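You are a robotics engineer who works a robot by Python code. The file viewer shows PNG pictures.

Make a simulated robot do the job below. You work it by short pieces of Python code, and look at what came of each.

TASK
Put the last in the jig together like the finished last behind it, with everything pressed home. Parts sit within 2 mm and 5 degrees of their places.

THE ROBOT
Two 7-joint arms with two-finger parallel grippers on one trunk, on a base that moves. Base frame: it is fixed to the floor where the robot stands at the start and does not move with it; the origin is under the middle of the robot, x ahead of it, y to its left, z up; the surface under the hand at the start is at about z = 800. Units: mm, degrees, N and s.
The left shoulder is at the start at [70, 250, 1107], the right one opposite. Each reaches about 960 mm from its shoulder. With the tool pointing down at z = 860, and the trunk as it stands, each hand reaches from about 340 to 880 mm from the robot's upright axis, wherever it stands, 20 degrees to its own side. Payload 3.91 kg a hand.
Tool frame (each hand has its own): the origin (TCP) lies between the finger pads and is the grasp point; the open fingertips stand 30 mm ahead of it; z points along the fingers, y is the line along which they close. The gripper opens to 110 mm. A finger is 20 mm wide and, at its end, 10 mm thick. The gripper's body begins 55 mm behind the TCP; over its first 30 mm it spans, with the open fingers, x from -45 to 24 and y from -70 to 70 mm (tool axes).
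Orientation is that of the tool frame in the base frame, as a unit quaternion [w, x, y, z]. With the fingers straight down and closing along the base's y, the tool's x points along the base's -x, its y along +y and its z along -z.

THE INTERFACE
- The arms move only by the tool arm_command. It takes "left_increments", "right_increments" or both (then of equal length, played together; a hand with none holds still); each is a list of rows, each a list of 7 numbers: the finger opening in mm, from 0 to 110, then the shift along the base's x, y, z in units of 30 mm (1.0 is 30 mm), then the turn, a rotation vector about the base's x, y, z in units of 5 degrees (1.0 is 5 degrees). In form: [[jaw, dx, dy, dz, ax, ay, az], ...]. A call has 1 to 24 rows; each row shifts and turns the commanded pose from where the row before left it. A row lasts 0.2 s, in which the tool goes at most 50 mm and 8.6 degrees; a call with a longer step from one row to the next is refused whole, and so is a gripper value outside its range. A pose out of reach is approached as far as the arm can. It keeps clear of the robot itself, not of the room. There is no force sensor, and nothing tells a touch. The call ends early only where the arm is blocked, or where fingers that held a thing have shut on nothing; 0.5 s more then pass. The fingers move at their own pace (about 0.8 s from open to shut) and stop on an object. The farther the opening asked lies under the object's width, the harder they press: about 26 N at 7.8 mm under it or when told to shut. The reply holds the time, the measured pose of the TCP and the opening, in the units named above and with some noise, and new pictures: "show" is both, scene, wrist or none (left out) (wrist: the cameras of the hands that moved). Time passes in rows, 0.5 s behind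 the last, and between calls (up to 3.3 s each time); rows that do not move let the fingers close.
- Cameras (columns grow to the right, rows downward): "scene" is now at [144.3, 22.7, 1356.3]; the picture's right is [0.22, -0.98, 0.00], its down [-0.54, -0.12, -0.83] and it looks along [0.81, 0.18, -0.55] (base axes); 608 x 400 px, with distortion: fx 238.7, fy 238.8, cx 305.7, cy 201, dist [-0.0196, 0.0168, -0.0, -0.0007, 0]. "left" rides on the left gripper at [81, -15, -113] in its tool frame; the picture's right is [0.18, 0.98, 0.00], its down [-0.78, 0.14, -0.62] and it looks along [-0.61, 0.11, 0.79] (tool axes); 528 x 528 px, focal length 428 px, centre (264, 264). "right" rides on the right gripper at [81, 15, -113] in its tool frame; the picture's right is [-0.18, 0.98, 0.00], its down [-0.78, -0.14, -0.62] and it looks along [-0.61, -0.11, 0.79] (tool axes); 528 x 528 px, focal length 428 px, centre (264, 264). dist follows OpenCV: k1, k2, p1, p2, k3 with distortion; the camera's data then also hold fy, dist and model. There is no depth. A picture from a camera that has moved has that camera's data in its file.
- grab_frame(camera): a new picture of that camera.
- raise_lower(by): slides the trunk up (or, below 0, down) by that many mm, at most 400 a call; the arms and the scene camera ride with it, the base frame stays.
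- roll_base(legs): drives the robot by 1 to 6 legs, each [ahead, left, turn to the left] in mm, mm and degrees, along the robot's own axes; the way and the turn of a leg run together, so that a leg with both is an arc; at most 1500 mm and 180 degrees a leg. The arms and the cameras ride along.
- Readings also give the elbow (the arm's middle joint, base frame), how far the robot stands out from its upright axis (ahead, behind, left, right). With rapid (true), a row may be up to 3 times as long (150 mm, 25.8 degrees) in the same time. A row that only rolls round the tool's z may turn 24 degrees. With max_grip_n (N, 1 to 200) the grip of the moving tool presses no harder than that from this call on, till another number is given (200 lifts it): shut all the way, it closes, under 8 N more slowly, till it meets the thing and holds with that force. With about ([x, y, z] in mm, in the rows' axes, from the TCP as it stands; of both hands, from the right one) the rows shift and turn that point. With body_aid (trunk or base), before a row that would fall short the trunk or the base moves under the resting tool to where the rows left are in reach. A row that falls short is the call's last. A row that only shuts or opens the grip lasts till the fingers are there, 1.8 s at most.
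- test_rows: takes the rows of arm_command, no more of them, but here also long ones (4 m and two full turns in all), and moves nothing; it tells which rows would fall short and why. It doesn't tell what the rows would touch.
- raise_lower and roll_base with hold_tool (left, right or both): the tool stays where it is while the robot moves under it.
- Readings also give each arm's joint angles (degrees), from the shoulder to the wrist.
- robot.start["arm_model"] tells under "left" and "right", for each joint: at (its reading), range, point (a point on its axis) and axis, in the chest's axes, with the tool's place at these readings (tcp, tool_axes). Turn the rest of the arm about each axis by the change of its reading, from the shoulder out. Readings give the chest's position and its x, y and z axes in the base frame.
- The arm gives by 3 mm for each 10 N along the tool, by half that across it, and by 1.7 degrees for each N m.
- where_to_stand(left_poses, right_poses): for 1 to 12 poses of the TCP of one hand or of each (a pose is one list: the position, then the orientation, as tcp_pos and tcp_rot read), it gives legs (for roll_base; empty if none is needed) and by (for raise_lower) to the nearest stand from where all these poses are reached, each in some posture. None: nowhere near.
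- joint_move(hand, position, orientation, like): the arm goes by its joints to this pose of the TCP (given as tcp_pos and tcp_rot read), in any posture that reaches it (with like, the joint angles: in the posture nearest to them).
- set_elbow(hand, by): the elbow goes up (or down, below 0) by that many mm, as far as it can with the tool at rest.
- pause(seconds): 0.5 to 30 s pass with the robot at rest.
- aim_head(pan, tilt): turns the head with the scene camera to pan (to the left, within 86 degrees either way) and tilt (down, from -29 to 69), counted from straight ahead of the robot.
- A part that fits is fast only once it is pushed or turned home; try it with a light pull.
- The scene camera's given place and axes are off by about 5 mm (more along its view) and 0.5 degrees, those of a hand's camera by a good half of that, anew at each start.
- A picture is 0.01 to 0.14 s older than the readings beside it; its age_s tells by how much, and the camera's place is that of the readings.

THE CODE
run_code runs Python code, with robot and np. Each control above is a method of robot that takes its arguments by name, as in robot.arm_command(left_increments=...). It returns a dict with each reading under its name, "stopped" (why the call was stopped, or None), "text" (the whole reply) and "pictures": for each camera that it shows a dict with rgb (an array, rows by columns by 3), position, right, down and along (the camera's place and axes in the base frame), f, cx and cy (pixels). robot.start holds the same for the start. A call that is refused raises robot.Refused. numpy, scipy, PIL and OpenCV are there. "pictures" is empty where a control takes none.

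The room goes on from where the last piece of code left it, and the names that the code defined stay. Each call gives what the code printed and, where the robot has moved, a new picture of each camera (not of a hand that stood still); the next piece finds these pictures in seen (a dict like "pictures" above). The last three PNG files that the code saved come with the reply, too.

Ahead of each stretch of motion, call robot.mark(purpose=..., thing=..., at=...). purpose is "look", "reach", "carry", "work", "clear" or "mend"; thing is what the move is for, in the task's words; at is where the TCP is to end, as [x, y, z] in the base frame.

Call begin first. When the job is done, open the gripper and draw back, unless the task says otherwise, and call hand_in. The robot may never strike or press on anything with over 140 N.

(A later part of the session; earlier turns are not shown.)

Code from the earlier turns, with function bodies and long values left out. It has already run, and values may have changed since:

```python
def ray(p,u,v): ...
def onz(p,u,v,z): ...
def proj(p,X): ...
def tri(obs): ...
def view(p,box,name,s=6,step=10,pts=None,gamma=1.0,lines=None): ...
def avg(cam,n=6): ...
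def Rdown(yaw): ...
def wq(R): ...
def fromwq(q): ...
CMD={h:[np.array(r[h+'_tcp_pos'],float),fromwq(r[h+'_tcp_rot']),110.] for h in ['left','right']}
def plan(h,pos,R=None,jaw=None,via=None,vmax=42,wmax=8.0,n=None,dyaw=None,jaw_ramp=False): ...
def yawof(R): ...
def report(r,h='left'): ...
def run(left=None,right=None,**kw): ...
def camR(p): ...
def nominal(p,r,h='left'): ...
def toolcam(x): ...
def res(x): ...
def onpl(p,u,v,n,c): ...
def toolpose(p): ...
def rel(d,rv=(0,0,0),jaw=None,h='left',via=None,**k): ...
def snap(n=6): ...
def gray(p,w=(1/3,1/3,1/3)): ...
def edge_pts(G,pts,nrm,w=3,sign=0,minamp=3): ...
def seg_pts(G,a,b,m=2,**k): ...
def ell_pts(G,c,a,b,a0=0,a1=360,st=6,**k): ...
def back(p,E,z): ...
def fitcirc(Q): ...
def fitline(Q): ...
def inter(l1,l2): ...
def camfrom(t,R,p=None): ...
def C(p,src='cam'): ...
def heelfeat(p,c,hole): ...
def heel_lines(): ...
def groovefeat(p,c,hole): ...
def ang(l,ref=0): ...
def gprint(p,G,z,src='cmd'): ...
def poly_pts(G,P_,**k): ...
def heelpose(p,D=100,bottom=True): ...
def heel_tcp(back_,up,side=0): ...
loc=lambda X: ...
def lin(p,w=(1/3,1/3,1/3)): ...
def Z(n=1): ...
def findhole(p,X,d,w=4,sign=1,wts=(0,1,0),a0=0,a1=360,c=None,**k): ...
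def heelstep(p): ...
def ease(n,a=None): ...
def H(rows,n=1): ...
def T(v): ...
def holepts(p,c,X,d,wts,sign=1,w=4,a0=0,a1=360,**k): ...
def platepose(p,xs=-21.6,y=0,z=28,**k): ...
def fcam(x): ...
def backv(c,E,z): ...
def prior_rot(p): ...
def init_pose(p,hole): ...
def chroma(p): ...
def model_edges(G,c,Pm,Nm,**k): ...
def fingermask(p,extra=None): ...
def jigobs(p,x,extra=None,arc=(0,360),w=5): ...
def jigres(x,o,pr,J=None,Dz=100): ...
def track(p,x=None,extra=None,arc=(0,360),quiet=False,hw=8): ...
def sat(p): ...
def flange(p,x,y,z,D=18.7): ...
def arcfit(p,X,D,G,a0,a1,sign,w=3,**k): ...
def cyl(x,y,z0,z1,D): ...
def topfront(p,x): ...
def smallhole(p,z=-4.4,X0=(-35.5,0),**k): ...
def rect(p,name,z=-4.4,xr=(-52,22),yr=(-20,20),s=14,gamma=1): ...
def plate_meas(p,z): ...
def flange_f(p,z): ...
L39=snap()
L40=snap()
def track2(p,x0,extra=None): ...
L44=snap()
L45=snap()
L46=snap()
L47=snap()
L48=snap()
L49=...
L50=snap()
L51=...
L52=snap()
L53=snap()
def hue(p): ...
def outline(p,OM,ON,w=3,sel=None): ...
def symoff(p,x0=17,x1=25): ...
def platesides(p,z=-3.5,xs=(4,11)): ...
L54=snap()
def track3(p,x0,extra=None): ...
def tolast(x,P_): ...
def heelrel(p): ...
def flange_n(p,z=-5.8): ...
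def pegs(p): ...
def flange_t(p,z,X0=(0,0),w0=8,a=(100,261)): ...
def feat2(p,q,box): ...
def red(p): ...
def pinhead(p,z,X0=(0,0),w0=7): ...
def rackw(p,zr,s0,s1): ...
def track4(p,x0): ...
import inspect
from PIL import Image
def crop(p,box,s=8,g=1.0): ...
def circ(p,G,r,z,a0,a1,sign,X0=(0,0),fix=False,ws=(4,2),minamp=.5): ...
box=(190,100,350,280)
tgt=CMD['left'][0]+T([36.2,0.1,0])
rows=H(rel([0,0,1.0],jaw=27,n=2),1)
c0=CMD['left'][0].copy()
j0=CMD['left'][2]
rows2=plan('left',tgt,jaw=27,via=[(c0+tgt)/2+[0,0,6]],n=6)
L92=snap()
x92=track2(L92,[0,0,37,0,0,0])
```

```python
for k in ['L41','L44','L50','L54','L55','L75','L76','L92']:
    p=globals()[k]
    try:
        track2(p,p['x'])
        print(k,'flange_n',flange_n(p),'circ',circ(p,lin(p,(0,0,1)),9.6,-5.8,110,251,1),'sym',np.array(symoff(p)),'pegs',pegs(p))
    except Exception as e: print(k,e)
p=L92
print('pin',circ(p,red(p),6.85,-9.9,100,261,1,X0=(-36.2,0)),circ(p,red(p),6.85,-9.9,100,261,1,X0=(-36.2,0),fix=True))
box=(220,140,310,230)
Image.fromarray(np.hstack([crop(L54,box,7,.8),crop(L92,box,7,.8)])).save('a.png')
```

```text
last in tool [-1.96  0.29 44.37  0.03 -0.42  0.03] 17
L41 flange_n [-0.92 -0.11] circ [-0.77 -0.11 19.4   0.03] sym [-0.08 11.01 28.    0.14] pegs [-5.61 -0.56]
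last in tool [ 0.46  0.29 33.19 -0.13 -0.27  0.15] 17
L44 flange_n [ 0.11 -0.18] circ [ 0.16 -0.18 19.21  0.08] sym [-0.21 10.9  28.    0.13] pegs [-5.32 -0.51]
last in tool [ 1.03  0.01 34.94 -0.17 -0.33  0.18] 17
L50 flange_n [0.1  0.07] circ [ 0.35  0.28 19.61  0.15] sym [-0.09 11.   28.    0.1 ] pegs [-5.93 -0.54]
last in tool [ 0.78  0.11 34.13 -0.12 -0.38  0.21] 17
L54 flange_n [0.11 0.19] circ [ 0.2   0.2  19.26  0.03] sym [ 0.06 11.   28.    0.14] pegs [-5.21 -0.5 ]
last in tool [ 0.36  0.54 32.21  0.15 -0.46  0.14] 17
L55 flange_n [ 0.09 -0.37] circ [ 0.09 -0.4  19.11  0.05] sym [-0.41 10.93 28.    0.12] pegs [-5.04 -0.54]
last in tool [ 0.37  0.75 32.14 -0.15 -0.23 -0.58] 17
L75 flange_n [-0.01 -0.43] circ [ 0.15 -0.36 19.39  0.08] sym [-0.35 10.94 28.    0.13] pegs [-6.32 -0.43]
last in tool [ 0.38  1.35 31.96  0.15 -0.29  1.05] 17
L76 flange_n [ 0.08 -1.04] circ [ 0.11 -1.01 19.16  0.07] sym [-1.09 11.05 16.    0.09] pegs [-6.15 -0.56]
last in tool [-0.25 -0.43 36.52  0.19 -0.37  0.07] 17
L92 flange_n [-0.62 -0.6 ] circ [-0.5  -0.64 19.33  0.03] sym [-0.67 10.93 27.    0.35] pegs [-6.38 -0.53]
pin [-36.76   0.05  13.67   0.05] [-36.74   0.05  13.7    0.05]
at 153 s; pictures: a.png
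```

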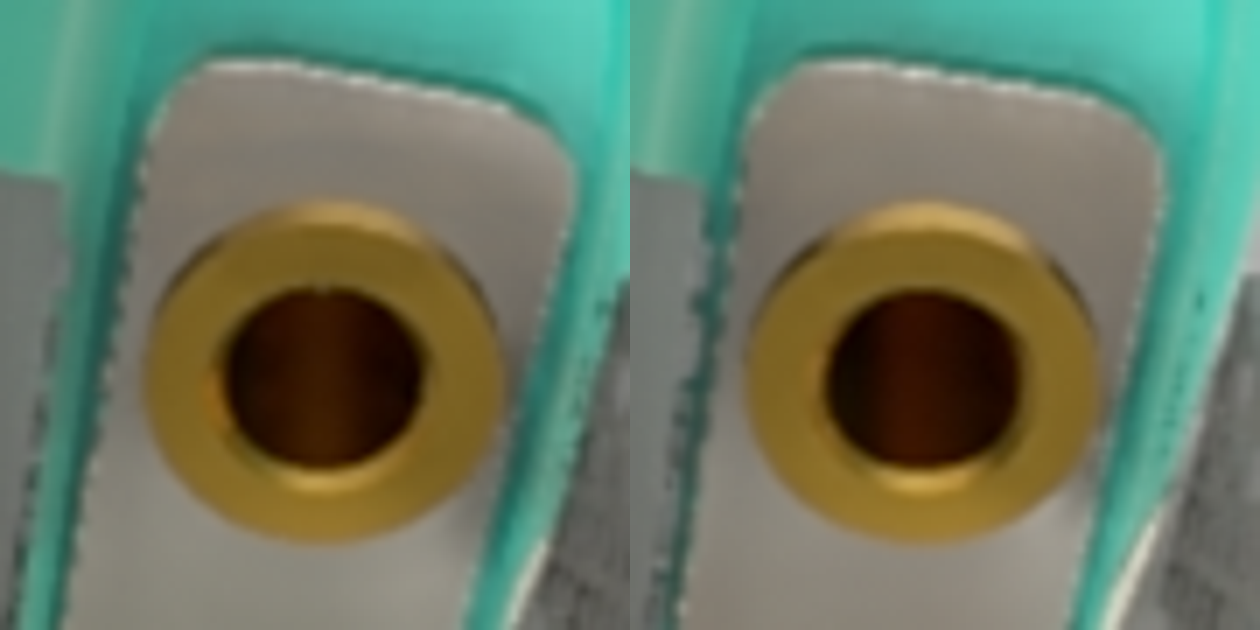

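```python
def platefront(p):
    c=fcam(p['x']); ys=np.arange(-5,5.1,.5)
    F_=backv(c,model_edges(lin(p,(1,0,0)),c,np.c_[0*ys+16,ys,0*ys-3],np.tile([1,0,0],(len(ys),1)),w=6,sign=-1,minamp=.5),-3)
    return np.median(F_[:,0])
for k in ['P0','L89','L91','L92']:
    p=globals()[k]
    pt=circ(p,red(p),6.85,-9.9,110,251,1,X0=(-36.5,0),fix=True)
    pb=circ(p,red(p),6.85,-3.2,-50,51,1,X0=(-36.5,0),fix=True)
    pf=platefront(p)
    print(k,'pin top',pt,'pin foot',pb,'plate front %.2f'%pf,'front-pin %.2f'%(pf-pt[0]))
view(L92,(210,225,300,300),'a.png',12,10,gamma=.8)
```

```text
P0 pin top [-36.48   0.79  13.7    0.17] pin foot [-36.19   0.63  13.7    0.02] plate front 16.20 front-pin 52.68
L89 pin top [-36.94   0.36  13.7    0.19] pin foot [-36.63   0.24  13.7    0.02] plate front 16.08 front-pin 53.02
L91 pin top [-36.31   0.19  13.7    0.2 ] pin foot [-35.98   0.03  13.7    0.02] plate front 16.57 front-pin 52.88
L92 pin top [-36.74   0.06  13.7    0.05] pin foot [-36.5   -0.09  13.7    0.06] plate front 16.33 front-pin 53.07
at 153 s; pictures: a.png
```

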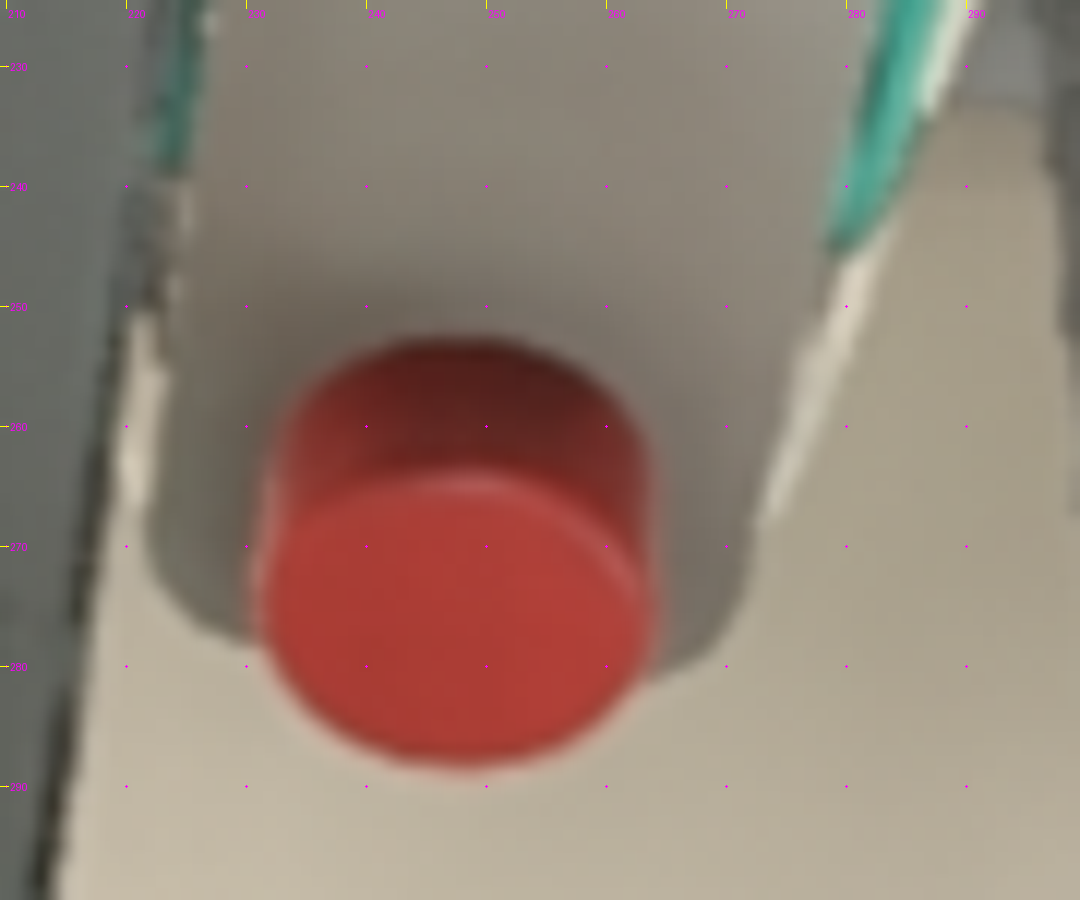

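```python
tgt=CMD['left'][0]+T([0,-1.1,0])
robot.mark(purpose="mend", thing="thimble", at=[float(tgt[0]),float(tgt[1]),978.0])
rows=rel(T([0,-1.1,0]),jaw=21,n=2)
rows+= [[0,0,0,0,0,0,0]]
r=run(rows)
L93=snap()
x93=track2(L93,x92); print(flange_t(L93,29.4,a=(125,236)), flange_n(L93), symoff(L93), pegs(L93))
view(L93,(160,90,380,310),'a.png',5,20)
```

```text
t 154.4 left pos [459.8, 469.7, 945.9] cmd [461.27 471.55 945.5 ] err [-1.47 -1.85  0.4 ] yaw 99.24 roterr [0.07 0.09 0.04] gap 17.5 stopped None
  joints [68.3, 83.2, -62.4, 115.7, 90.2, -96.6, 131.0] chest [3.7, 0.9, 1109.2] elbow [131.6, 643.1, 1095.7]
cam-derived tool [461.93 466.29 944.89] yaw 99.15 z axis(deg) [-0.07  0.14] minus reading [ 2.13 -3.41 -1.01] minus cmd [ 0.66 -5.25 -0.61]
last in tool [-0.12  1.98 36.17  0.02 -0.13  0.06] 17
[ 0.28  0.21 19.5   0.04] [-0.4  -1.72] (np.float64(12.388834682079507), np.float64(24.776622121710886), 13, np.float64(0.047955007382442634)) [-6.45 -0.63]
at 154 s; pictures: scene, left, a.png
```

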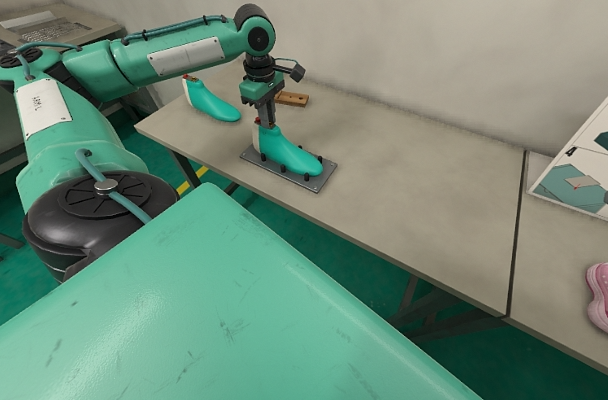

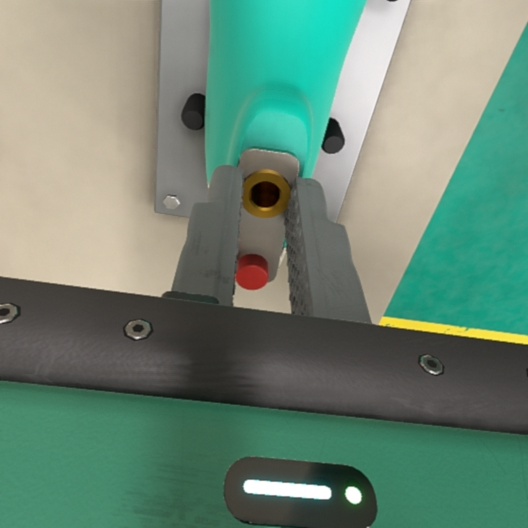

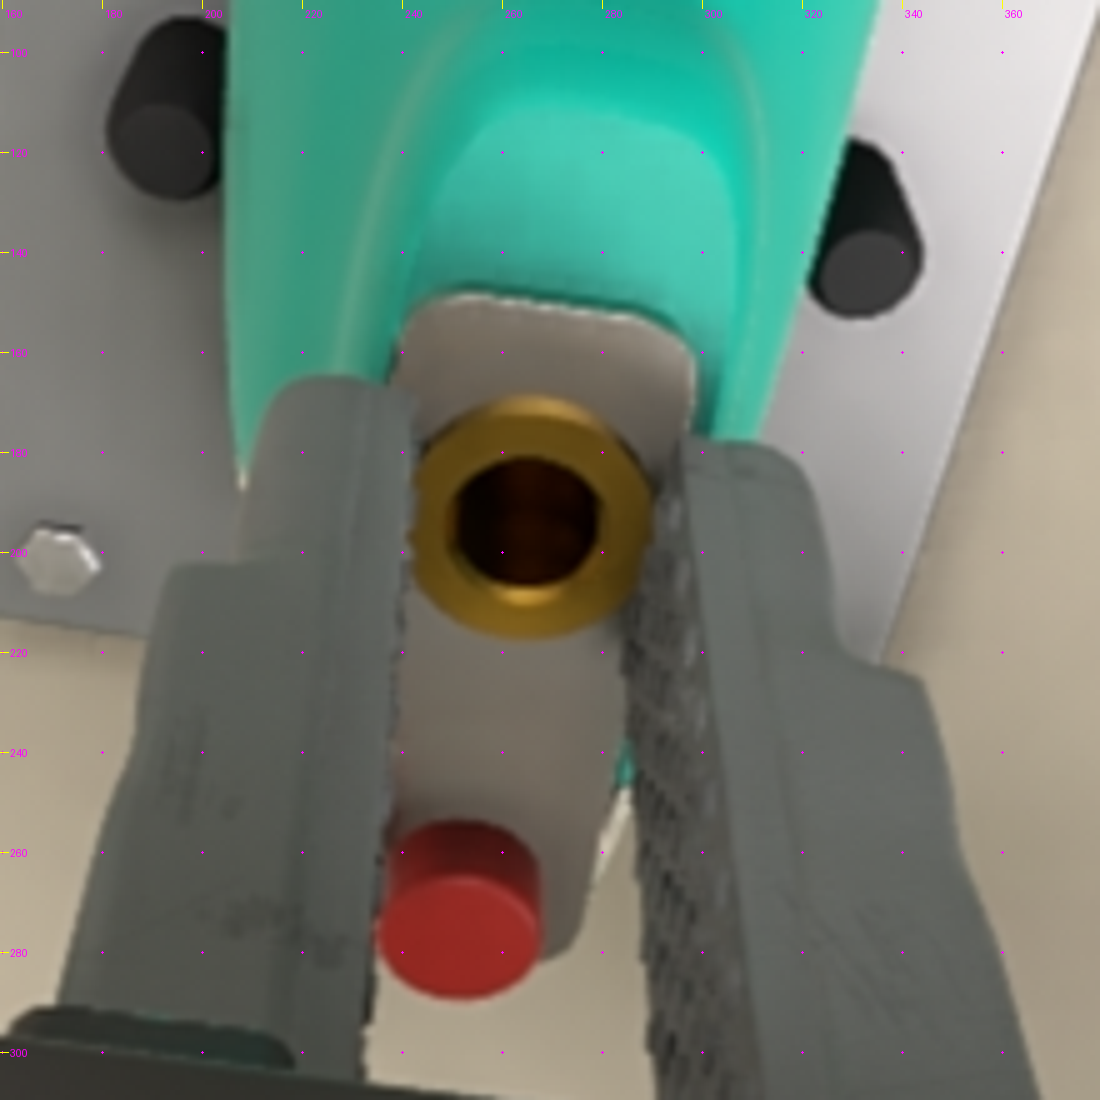

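```python
r=run(H(rel(T([0,0.7,-33.0]),jaw=0,via=[T([0,0.6,-4])],n=7),1))
L94=snap()
x94=track2(L94,[0,1,69,0,0,0]); print(flange_t(L94,29.2,a=(125,236)), symoff(L94), pegs(L94))
view(L94,(160,60,380,280),'a.png',5,20)
```

```text
t 156.1 left pos [458.6, 469.1, 977.5] cmd [460.58 471.43 978.5 ] err [-1.98 -2.33 -1.  ] yaw 99.24 roterr [ 0.09 -0.07  0.04] gap 17.5 stopped None
  joints [75.1, 83.0, -64.4, 115.4, 92.9, -100.5, 131.4] chest [2.4, 0.9, 1109.8] elbow [138.1, 644.0, 1102.0]
cam-derived tool [461.54 465.98 978.19] yaw 99.19 z axis(deg) [0.01 0.09] minus reading [ 2.94 -3.12  0.69] minus cmd [ 0.96 -5.46 -0.31]
last in tool [-0.38  0.92 68.91 -0.09 -0.16  0.01] 17
[-3.43 -0.88 17.87  0.71] (np.float64(-1.238485622649914), np.float64(11.001621799283267), 19, np.float64(0.03189830640599891)) [-6.61 -0.63]
at 156 s; pictures: scene, left, a.png
```

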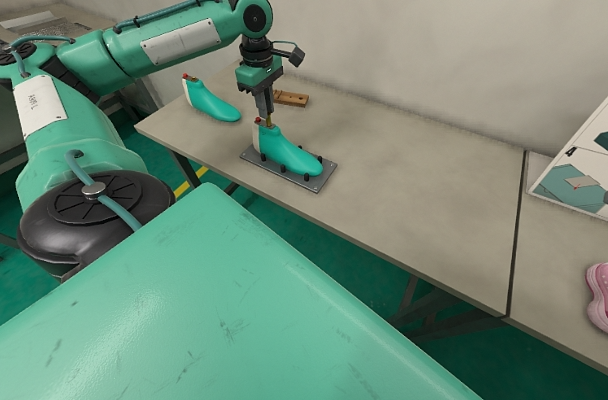

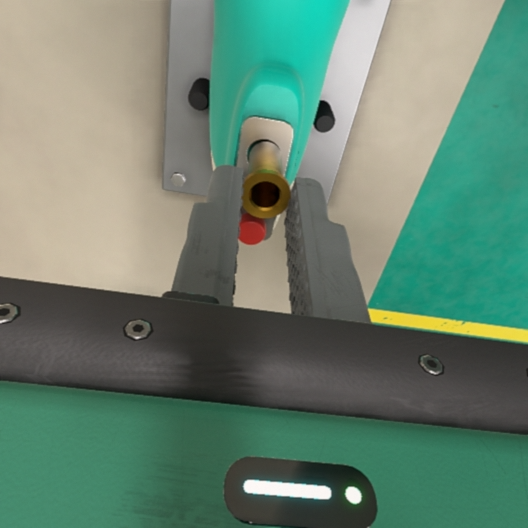

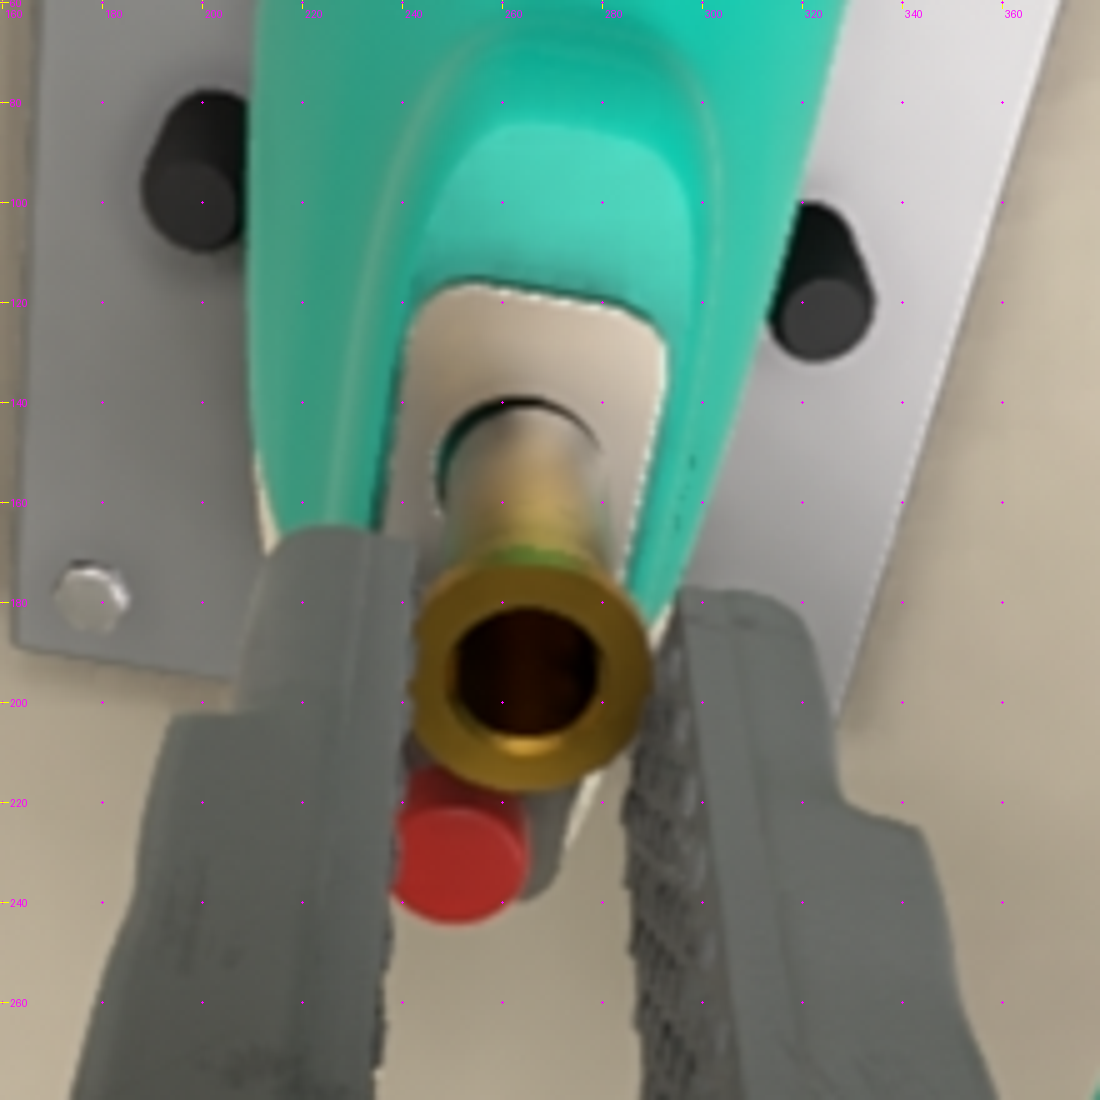

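```python
for k in ['L33','L34','L46','L94']:
    p=globals()[k]; z=p['x'][2]; G=lin(p,(1,0,0))
    try:
        print(k,p['x'][:3],'sym',np.array(symoff(p))[:1],'plate front %.2f'%platefront(p))
    except Exception as e: print(e)
p=L94; z=p['x'][2]; G=lin(p,(1,0,0))
print('hole',arcfit(p,[-0.2,-0.8,z-3],15,G,-80,30,1,w=2))
for zt in (61,62,63): print('tip',arcfit(p,[0.2,0.2,zt],14,G,-70,30,-1,w=2))
print(platesides(p) if 0 else '')
box=(235,125,295,185)
Image.fromarray(np.hstack([crop(L46,box,10,.9),crop(L94,box,10,.9)])).save('a.png')
```

```text
L33 [ 1.41  0.12 67.11] sym [0.21] plate front 15.32
L34 [ 0.73 -0.44 66.29] sym [0.12] plate front 15.04
L46 [ 0.33  0.44 69.66] sym [-0.28] plate front 16.69
L94 [-0.38  0.92 68.91] sym [-1.24] plate front 16.61
hole (array([ 0.18, -0.46, 65.91]), array([ 0.17, -0.45, 15.02,  0.05]), 28)
tip (array([ 1.36,  0.2 , 61.  ]), array([ 1.8 ,  0.01, 13.16,  0.05]), 26)
tip (array([ 0.96,  0.27, 62.  ]), array([ 1.39,  0.1 , 13.2 ,  0.05]), 26)
tip (array([ 0.57,  0.34, 63.  ]), array([ 0.96,  0.18, 13.27,  0.05]), 26)
at 156 s; pictures: a.png
```

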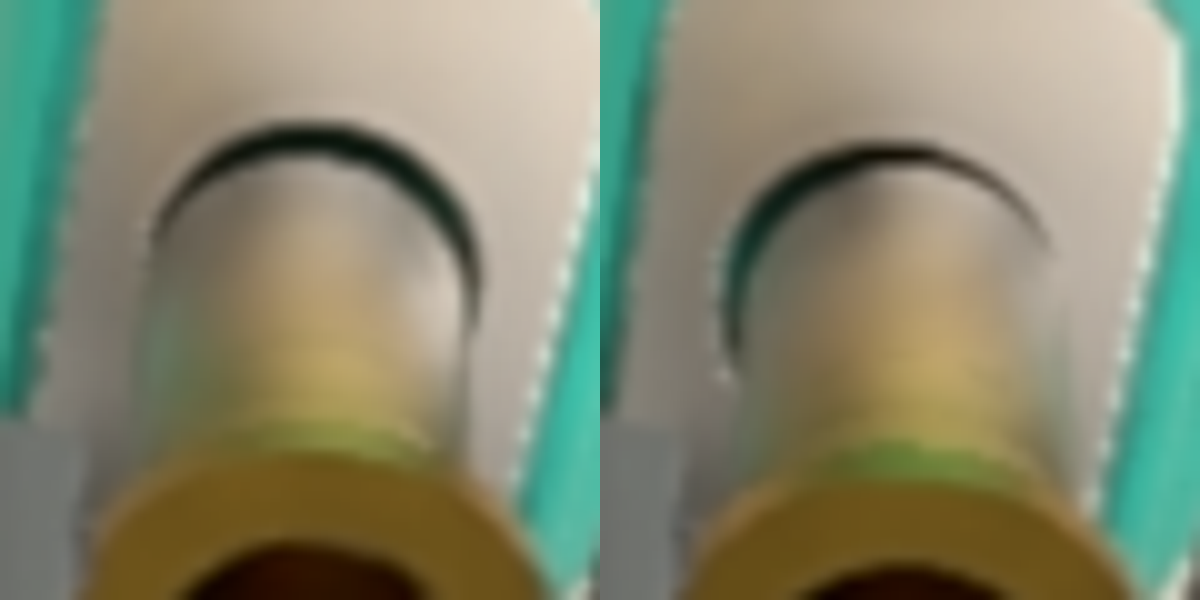

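```python
robot.mark(purpose="mend", thing="thimble", at=[461.0,471.8,944.0])
r=run(H(rel(T([-0.3,-0.55,10.0]),jaw=0,via=[T([-0.3,-0.55,1.5])],n=4),1))
L95=snap()
x95=track2(L95,[0,1.3,59,0,0,0]); print(symoff(L95), pegs(L95), platefront(L95))
view(L95,(160,60,380,280),'a.png',5,20)
view(np.clip(128+3*(L95['rgb']-L94['rgb']),0,255),(200,120,330,250),'b.png',5,20)
```

```text
t 157.3 left pos [458.6, 468.1, 970.0] cmd [461.07 471.82 968.5 ] err [-2.47 -3.72  1.5 ] yaw 99.24 roterr [0.16 0.01 0.04] gap 17.5 stopped None
  joints [74.3, 83.1, -64.8, 115.5, 92.2, -99.4, 131.3] chest [2.4, 1.0, 1109.8] elbow [135.4, 644.8, 1102.4]
cam-derived tool [462.26 465.17 969.52] yaw 99.14 z axis(deg) [0.04 0.12] minus reading [ 3.66 -2.93 -0.48] minus cmd [ 1.19 -6.65  1.02]
last in tool [-0.06  1.31 61.26 -0.07 -0.13  0.07] 17
(np.float64(-1.1298690760541175), np.float64(11.027646570709951), 24, np.float64(0.102057400857296)) [-6.53 -0.64] 16.557077591017176
at 157 s; pictures: scene, left, a.png, b.png
```

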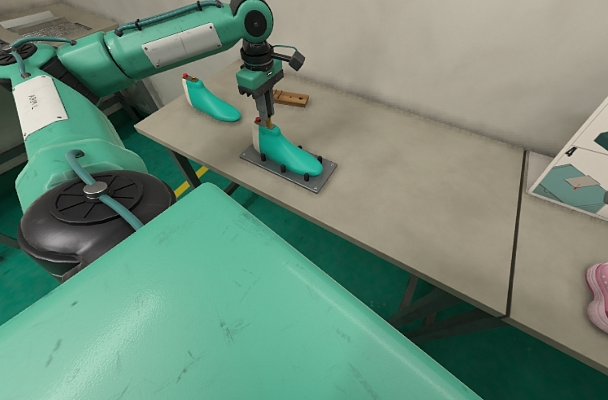

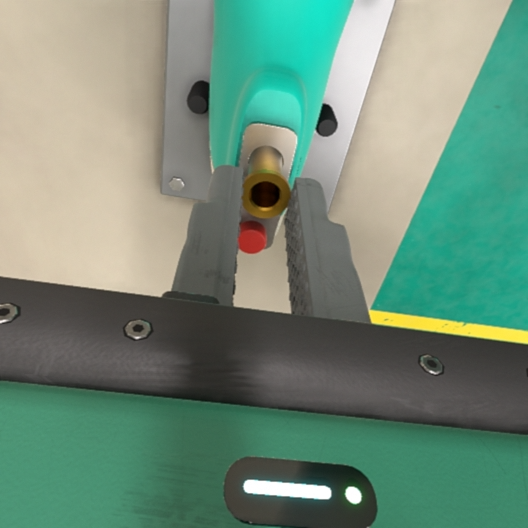

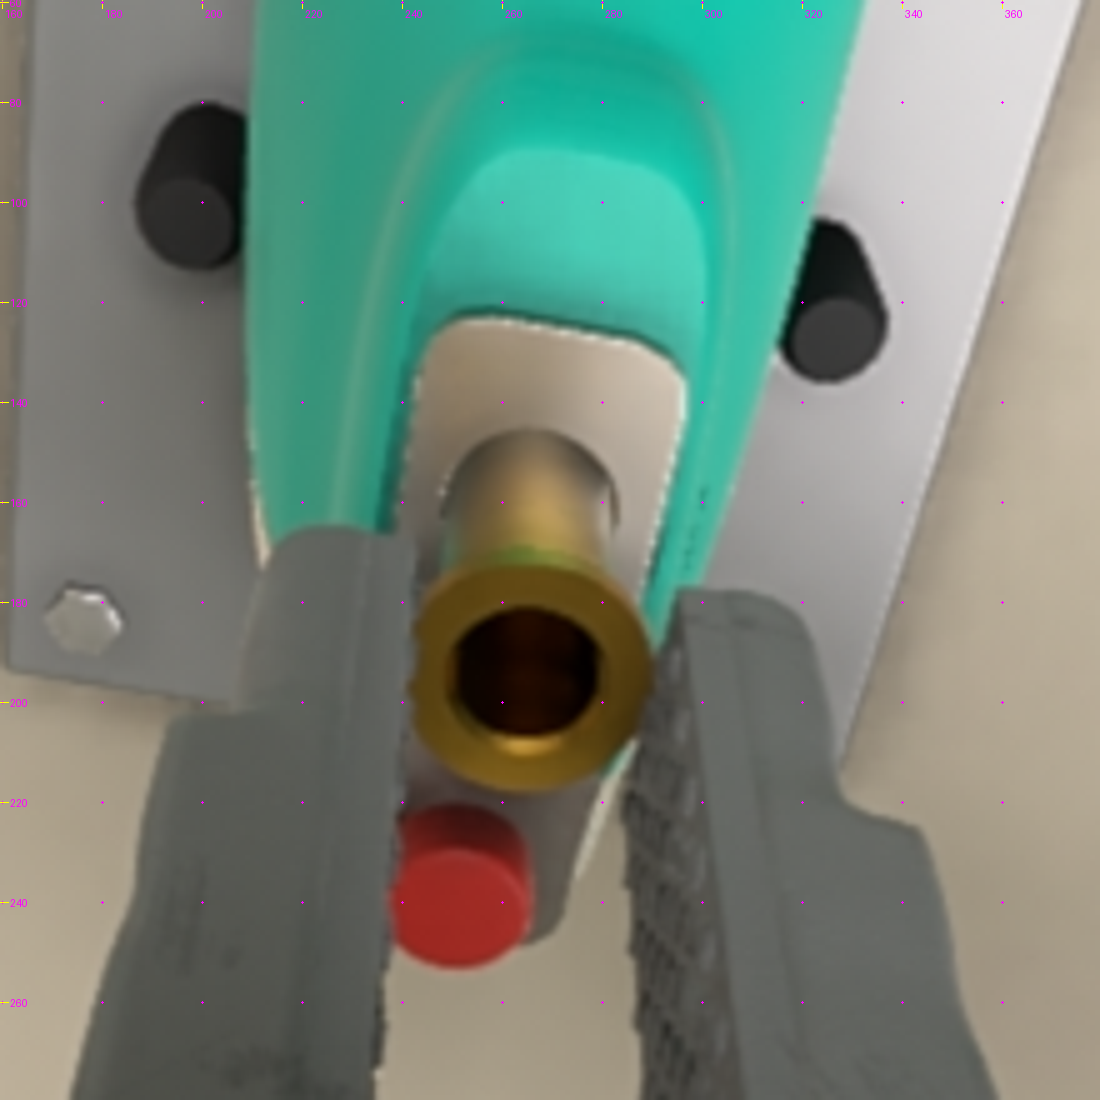

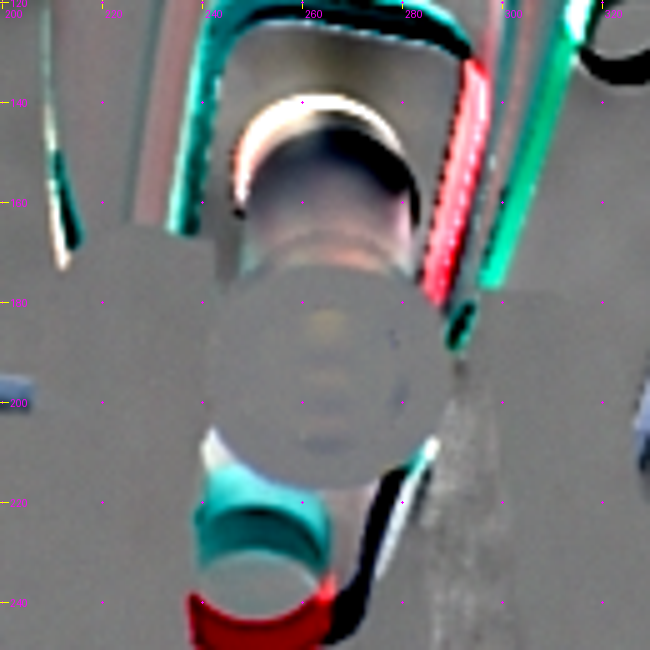

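```python
r=run(H(rel(T([0,0,22.5]),jaw=0,n=6),1))
L96=snap()
x96=track2(L96,[0,1.3,39,0,0,0]); print(symoff(L96), pegs(L96), platefront(L96))
view(L96,(160,80,380,300),'a.png',5,20)
view(np.clip(128+3*(L96['rgb']-L94['rgb']),0,255),(200,120,330,250),'b.png',5,20)
```

```text
t 158.7 left pos [457.8, 469.3, 947.5] cmd [461.07 471.82 946.  ] err [-3.27 -2.52  1.5 ] yaw 99.24 roterr [ 0.09 -0.07  0.04] gap 17.5 stopped None
  joints [71.9, 83.6, -66.1, 115.9, 90.6, -96.1, 131.1] chest [2.4, 1.0, 1109.8] elbow [133.3, 645.3, 1096.7]
cam-derived tool [460.49 466.5  947.01] yaw 99.14 z axis(deg) [0.11 0.14] minus reading [ 2.69 -2.8  -0.49] minus cmd [-0.58 -5.31  1.01]
last in tool [-0.33  1.11 38.16 -0.14 -0.15  0.01] 17
(np.float64(-0.8537971817103532), np.float64(10.983658204637653), 25, np.float64(0.11030294460365618)) [-6.55 -0.58] 16.78628375932103
at 159 s; pictures: scene, left, a.png, b.png
```

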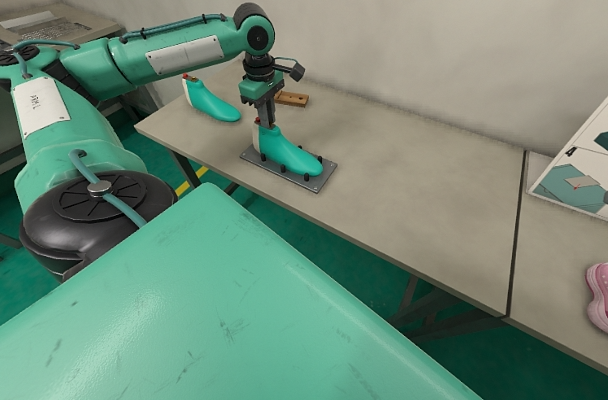

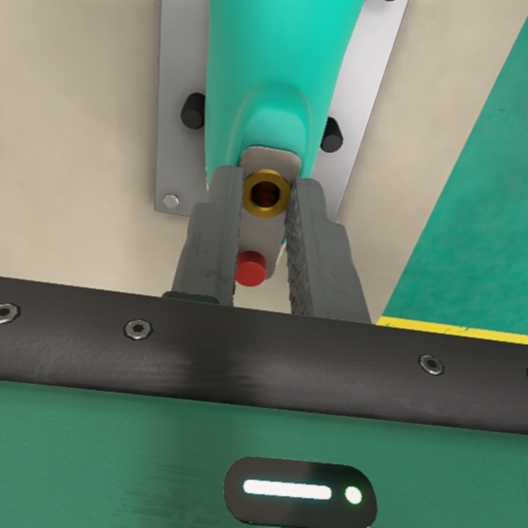

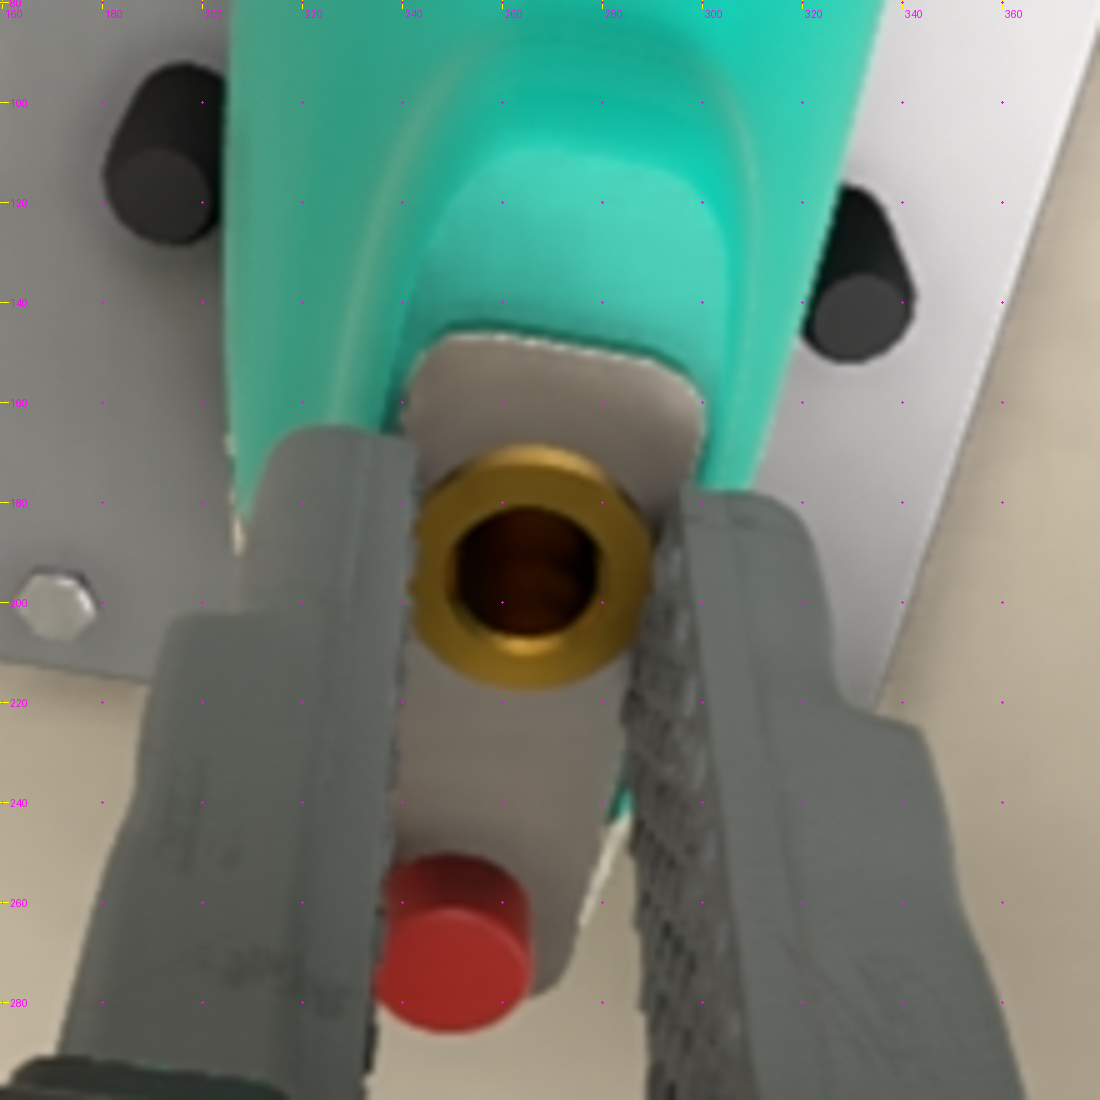

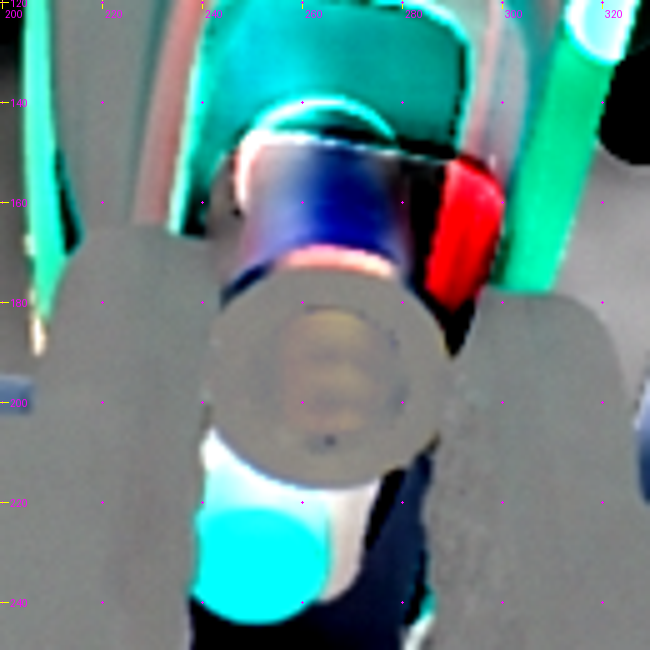

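```python
robot.mark(purpose="work", thing="thimble", at=[461.0,471.8,943.5])
r=run(H(rel(T([0,0,12.0]),jaw=0,n=5),2))
L97=snap()
x97=track2(L97,[0,1.1,35,0,0,0]); print(symoff(L97), pegs(L97), platefront(L97), flange_n(L97))
S97=avg('scene',8)
view(L97,(160,80,380,300),'a.png',5,20)
view(np.clip(128+3*(L97['rgb']-L96['rgb']),0,255),(160,80,380,300),'b.png',5,20)
```

```text
t 160.2 left pos [457.7, 469.0, 944.3] cmd [461.07 471.82 934.  ] err [-3.37 -2.82 10.3 ] yaw 99.24 roterr [ 0.17 -0.15  0.04] gap 17.5 stopped None
  joints [71.3, 83.6, -66.1, 115.6, 90.2, -95.5, 130.8] chest [2.0, -0.1, 1110.2] elbow [133.3, 645.3, 1096.7]
cam-derived tool [460.7  465.25 943.76] yaw 99.21 z axis(deg) [0.25 0.08] minus reading [ 3.   -3.75 -0.54] minus cmd [-0.37 -6.57  9.76]
last in tool [ 0.13  1.28 35.   -0.26 -0.16  0.09] 17
(np.float64(-1.1533790571086016), np.float64(10.923891242570258), 16, np.float64(0.048295133481468584)) [-6.51 -0.59] 16.45526171790148 [ 0.06 -1.15]
at 160 s; pictures: scene, a.png, b.png
```

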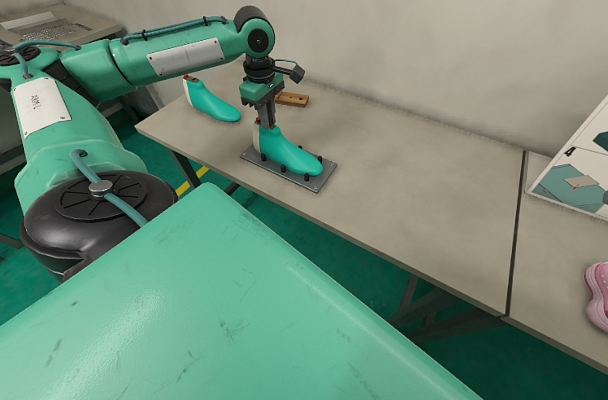

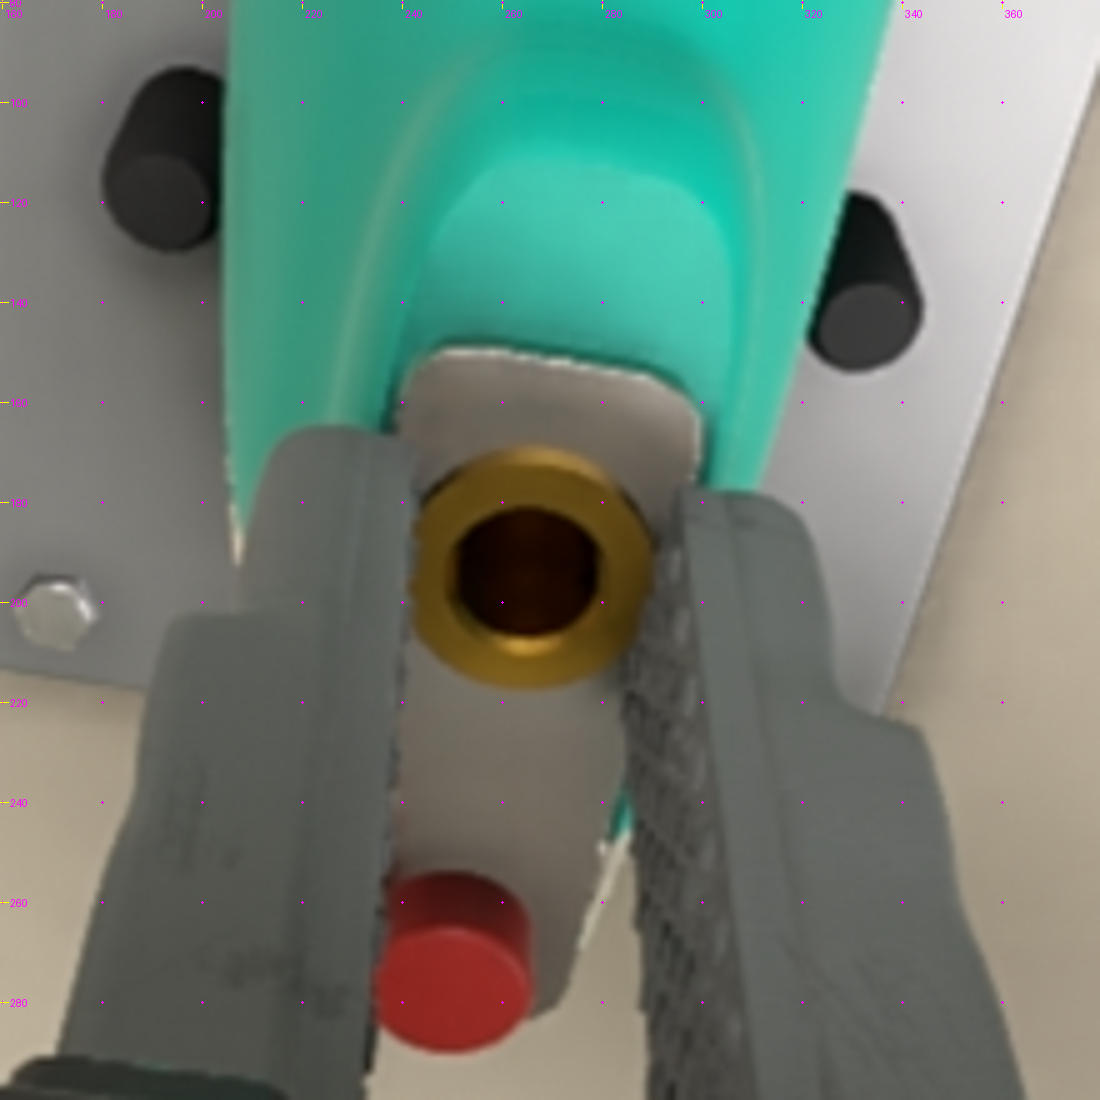

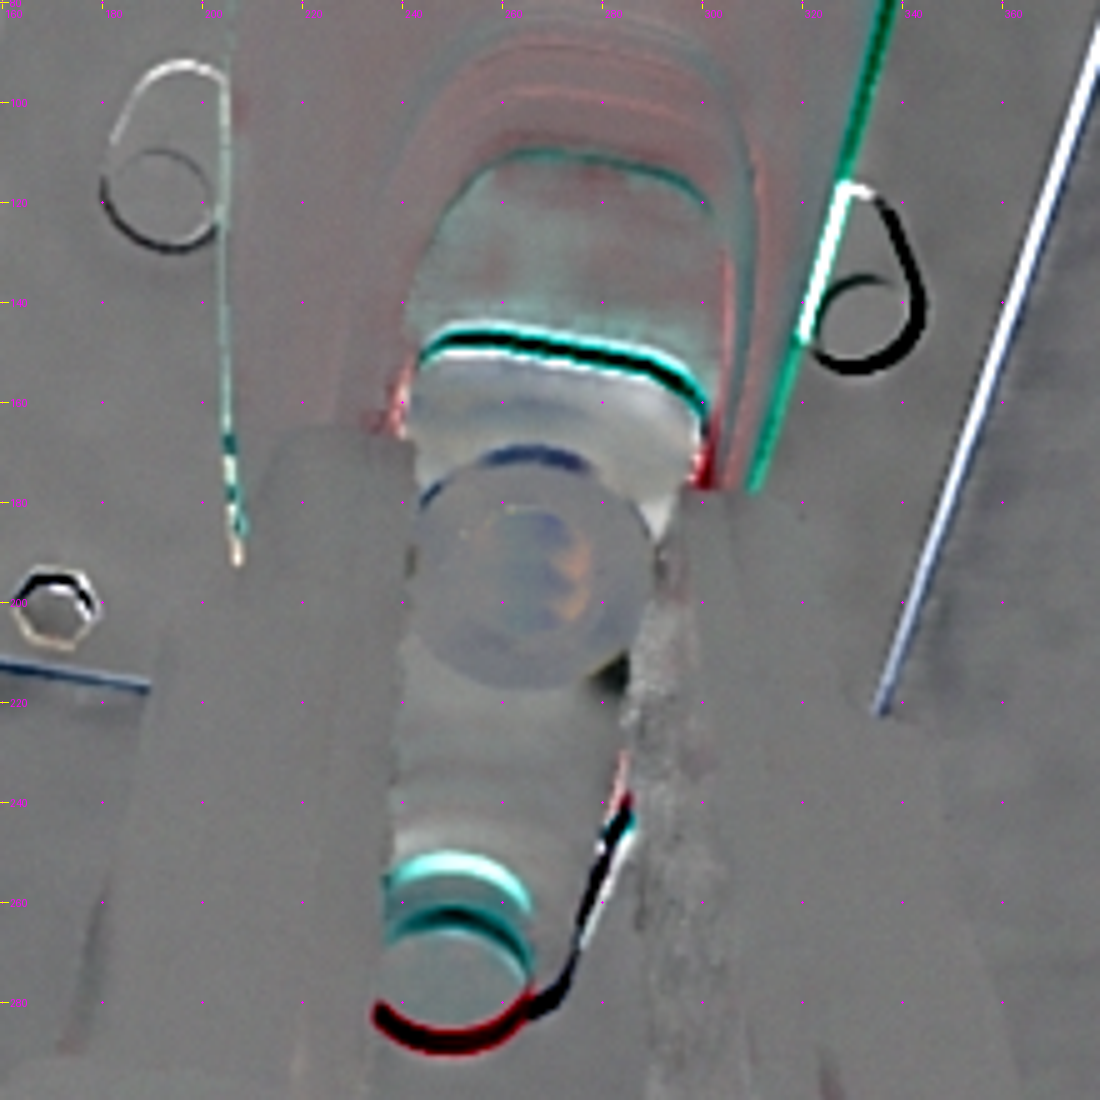

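```python
robot.mark(purpose="work", thing="thimble", at=[461.0,471.8,945.0])
r=run(H(rel(T([0,0,-10.3]),jaw=0,n=5),1))
L98=snap()
x98=track2(L98,x97); print(symoff(L98), pegs(L98), platefront(L98), flange_n(L98))
S98=avg('scene',8)
view(np.clip(128+3*(L98['rgb']-L97['rgb']),0,255),(160,80,380,300),'b.png',5,20)
```

```text
t 162.1 left pos [459.2, 470.1, 945.1] cmd [461.07 471.82 944.3 ] err [-1.87 -1.72  0.8 ] yaw 99.17 roterr [-0.    0.   -0.03] gap 17.5 stopped None
  joints [71.4, 83.5, -65.9, 115.7, 90.4, -96.0, 131.0] chest [3.7, 2.3, 1110.5] elbow [131.7, 647.9, 1099.0]
cam-derived tool [461.19 466.54 944.56] yaw 99.20 z axis(deg) [0.04 0.07] minus reading [ 1.99 -3.56 -0.54] minus cmd [ 0.12 -5.27  0.26]
last in tool [ 0.12  1.83 36.18 -0.06 -0.22  0.06] 17
(np.float64(-1.2568756046481055), np.float64(10.961173955158452), 14, np.float64(0.06743480257043596)) [-6.43 -0.61] 16.410384797040557 [-0.65 -1.58]
at 162 s; pictures: scene, b.png
```

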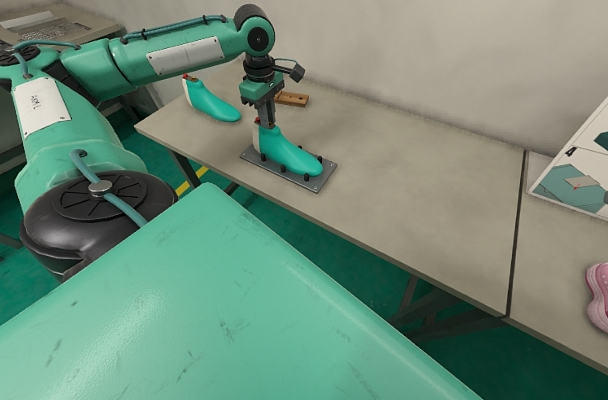

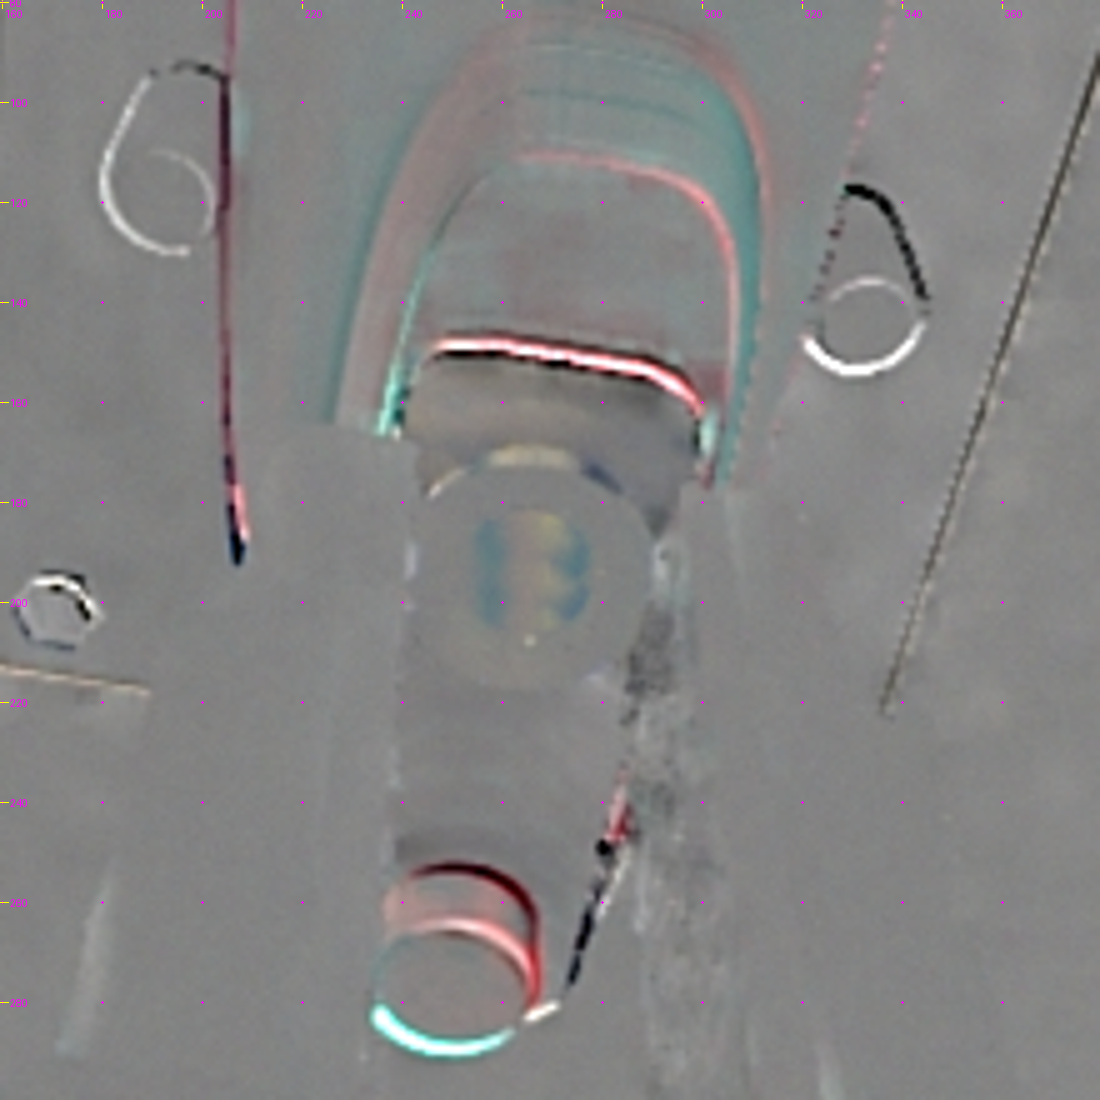

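```python
def dcrop(a,b,box,s):
    return crop(dict(rgb=np.clip(128+3*(a['rgb']-b['rgb']*a['rgb'].mean()/b['rgb'].mean()),0,255)),box,s)
box=(160,70,360,290)
prs=[(L49,L48),(L50,L49),(L51,L50),(L52,L51),(L53,L52),(L40,L39)]
ims=[dcrop(a,b,box,3) for a,b in prs]
Image.fromarray(np.vstack([np.hstack(ims[:3]),np.hstack(ims[3:])])).save('a.png')
for k in ['L38','L39','L40','L41','L44','L45','L48','L49','L50','L51','L52','L53','L54','L93','L96','L97','L98']:
    p=globals()[k]
    try: print(k,p['x'],'flange_n',flange_n(p),'sym',np.array(symoff(p))[[0,2]],'pegs',pegs(p),'pf %.2f'%platefront(p))
    except Exception as e: print(k,e)
```

```text
L38 [-0.04 -0.53 34.81 -0.19 -0.5   0.14] flange_n [-0.74  0.72] sym [ 0.52 26.  ] pegs [-6.86 -0.49] pf 15.93
L39 [-0.22 -0.38 34.7  -0.35 -0.49  0.14] flange_n [-0.38  0.5 ] sym [ 0.38 27.  ] pegs [-6.98 -0.45] pf 16.03
L40 [-0.01  0.46 36.64  0.08 -0.37  0.14] flange_n [-1.74 -0.14] sym [-0.06 28.  ] pegs [-5.66 -0.53] pf 16.02
L41 [-1.96  0.29 44.37  0.03 -0.42  0.03] flange_n [-0.92 -0.11] sym [-0.08 28.  ] pegs [-5.61 -0.56] pf 15.95
L44 [ 0.46  0.29 33.19 -0.13 -0.27  0.15] flange_n [ 0.11 -0.18] sym [-0.21 28.  ] pegs [-5.32 -0.51] pf 16.34
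L45 [ 0.77  0.69 36.95 -0.17 -0.18  0.05] flange_n [-0.81 -0.34] sym [-0.57 29.  ] pegs [-5.63 -0.59] pf 16.50
L48 [ 1.52  0.09 38.3  -0.12 -0.38  0.15] flange_n [-2.36  0.4 ] sym [ 0.24 28.  ] pegs [-5.85 -0.54] pf 15.99
L49 [ 1.02 -0.17 34.96 -0.5  -0.26  0.23] flange_n [0.1  0.27] sym [ 0.09 28.  ] pegs [-6.01 -0.59] pf 16.34
L50 [ 1.03  0.01 34.94 -0.17 -0.33  0.18] flange_n [0.1  0.07] sym [-0.09 28.  ] pegs [-5.93 -0.54] pf 16.31
L51 [ 1.02 -0.37 35.   -0.23 -0.32  0.17] flange_n [0.08 0.47] sym [ 0.28 28.  ] pegs [-5.98 -0.54] pf 16.30
L52 [ 0.69 -0.02 36.16 -0.07 -0.24  0.17] flange_n [-0.3   0.25] sym [ 0.05 28.  ] pegs [-5.35 -0.57] pf 16.22
L53 [ 0.66  0.26 36.27 -0.12 -0.28  0.14] flange_n [-0.33 -0.02] sym [-0.2 28. ] pegs [-4.62 -0.56] pf 16.20
L54 [ 0.78  0.11 34.13 -0.12 -0.38  0.21] flange_n [0.11 0.19] sym [ 0.06 28.  ] pegs [-5.21 -0.5 ] pf 16.52
L93 [-0.12  1.98 36.17  0.02 -0.13  0.06] flange_n [-0.4  -1.72] sym [12.39 13.  ] pegs [-6.45 -0.63] pf 16.58
L96 [-0.33  1.11 38.16 -0.14 -0.15  0.01] flange_n [-1.43 -0.68] sym [-0.85 25.  ] pegs [-6.55 -0.58] pf 16.79
L97 [ 0.13  1.28 35.   -0.26 -0.16  0.09] flange_n [ 0.06 -1.15] sym [-1.15 16.  ] pegs [-6.51 -0.59] pf 16.46
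L98 [ 0.12  1.83 36.18 -0.06 -0.22  0.06] flange_n [-0.65 -1.58] sym [-1.26 14.  ] pegs [-6.43 -0.61] pf 16.41
at 162 s; pictures: a.png
```

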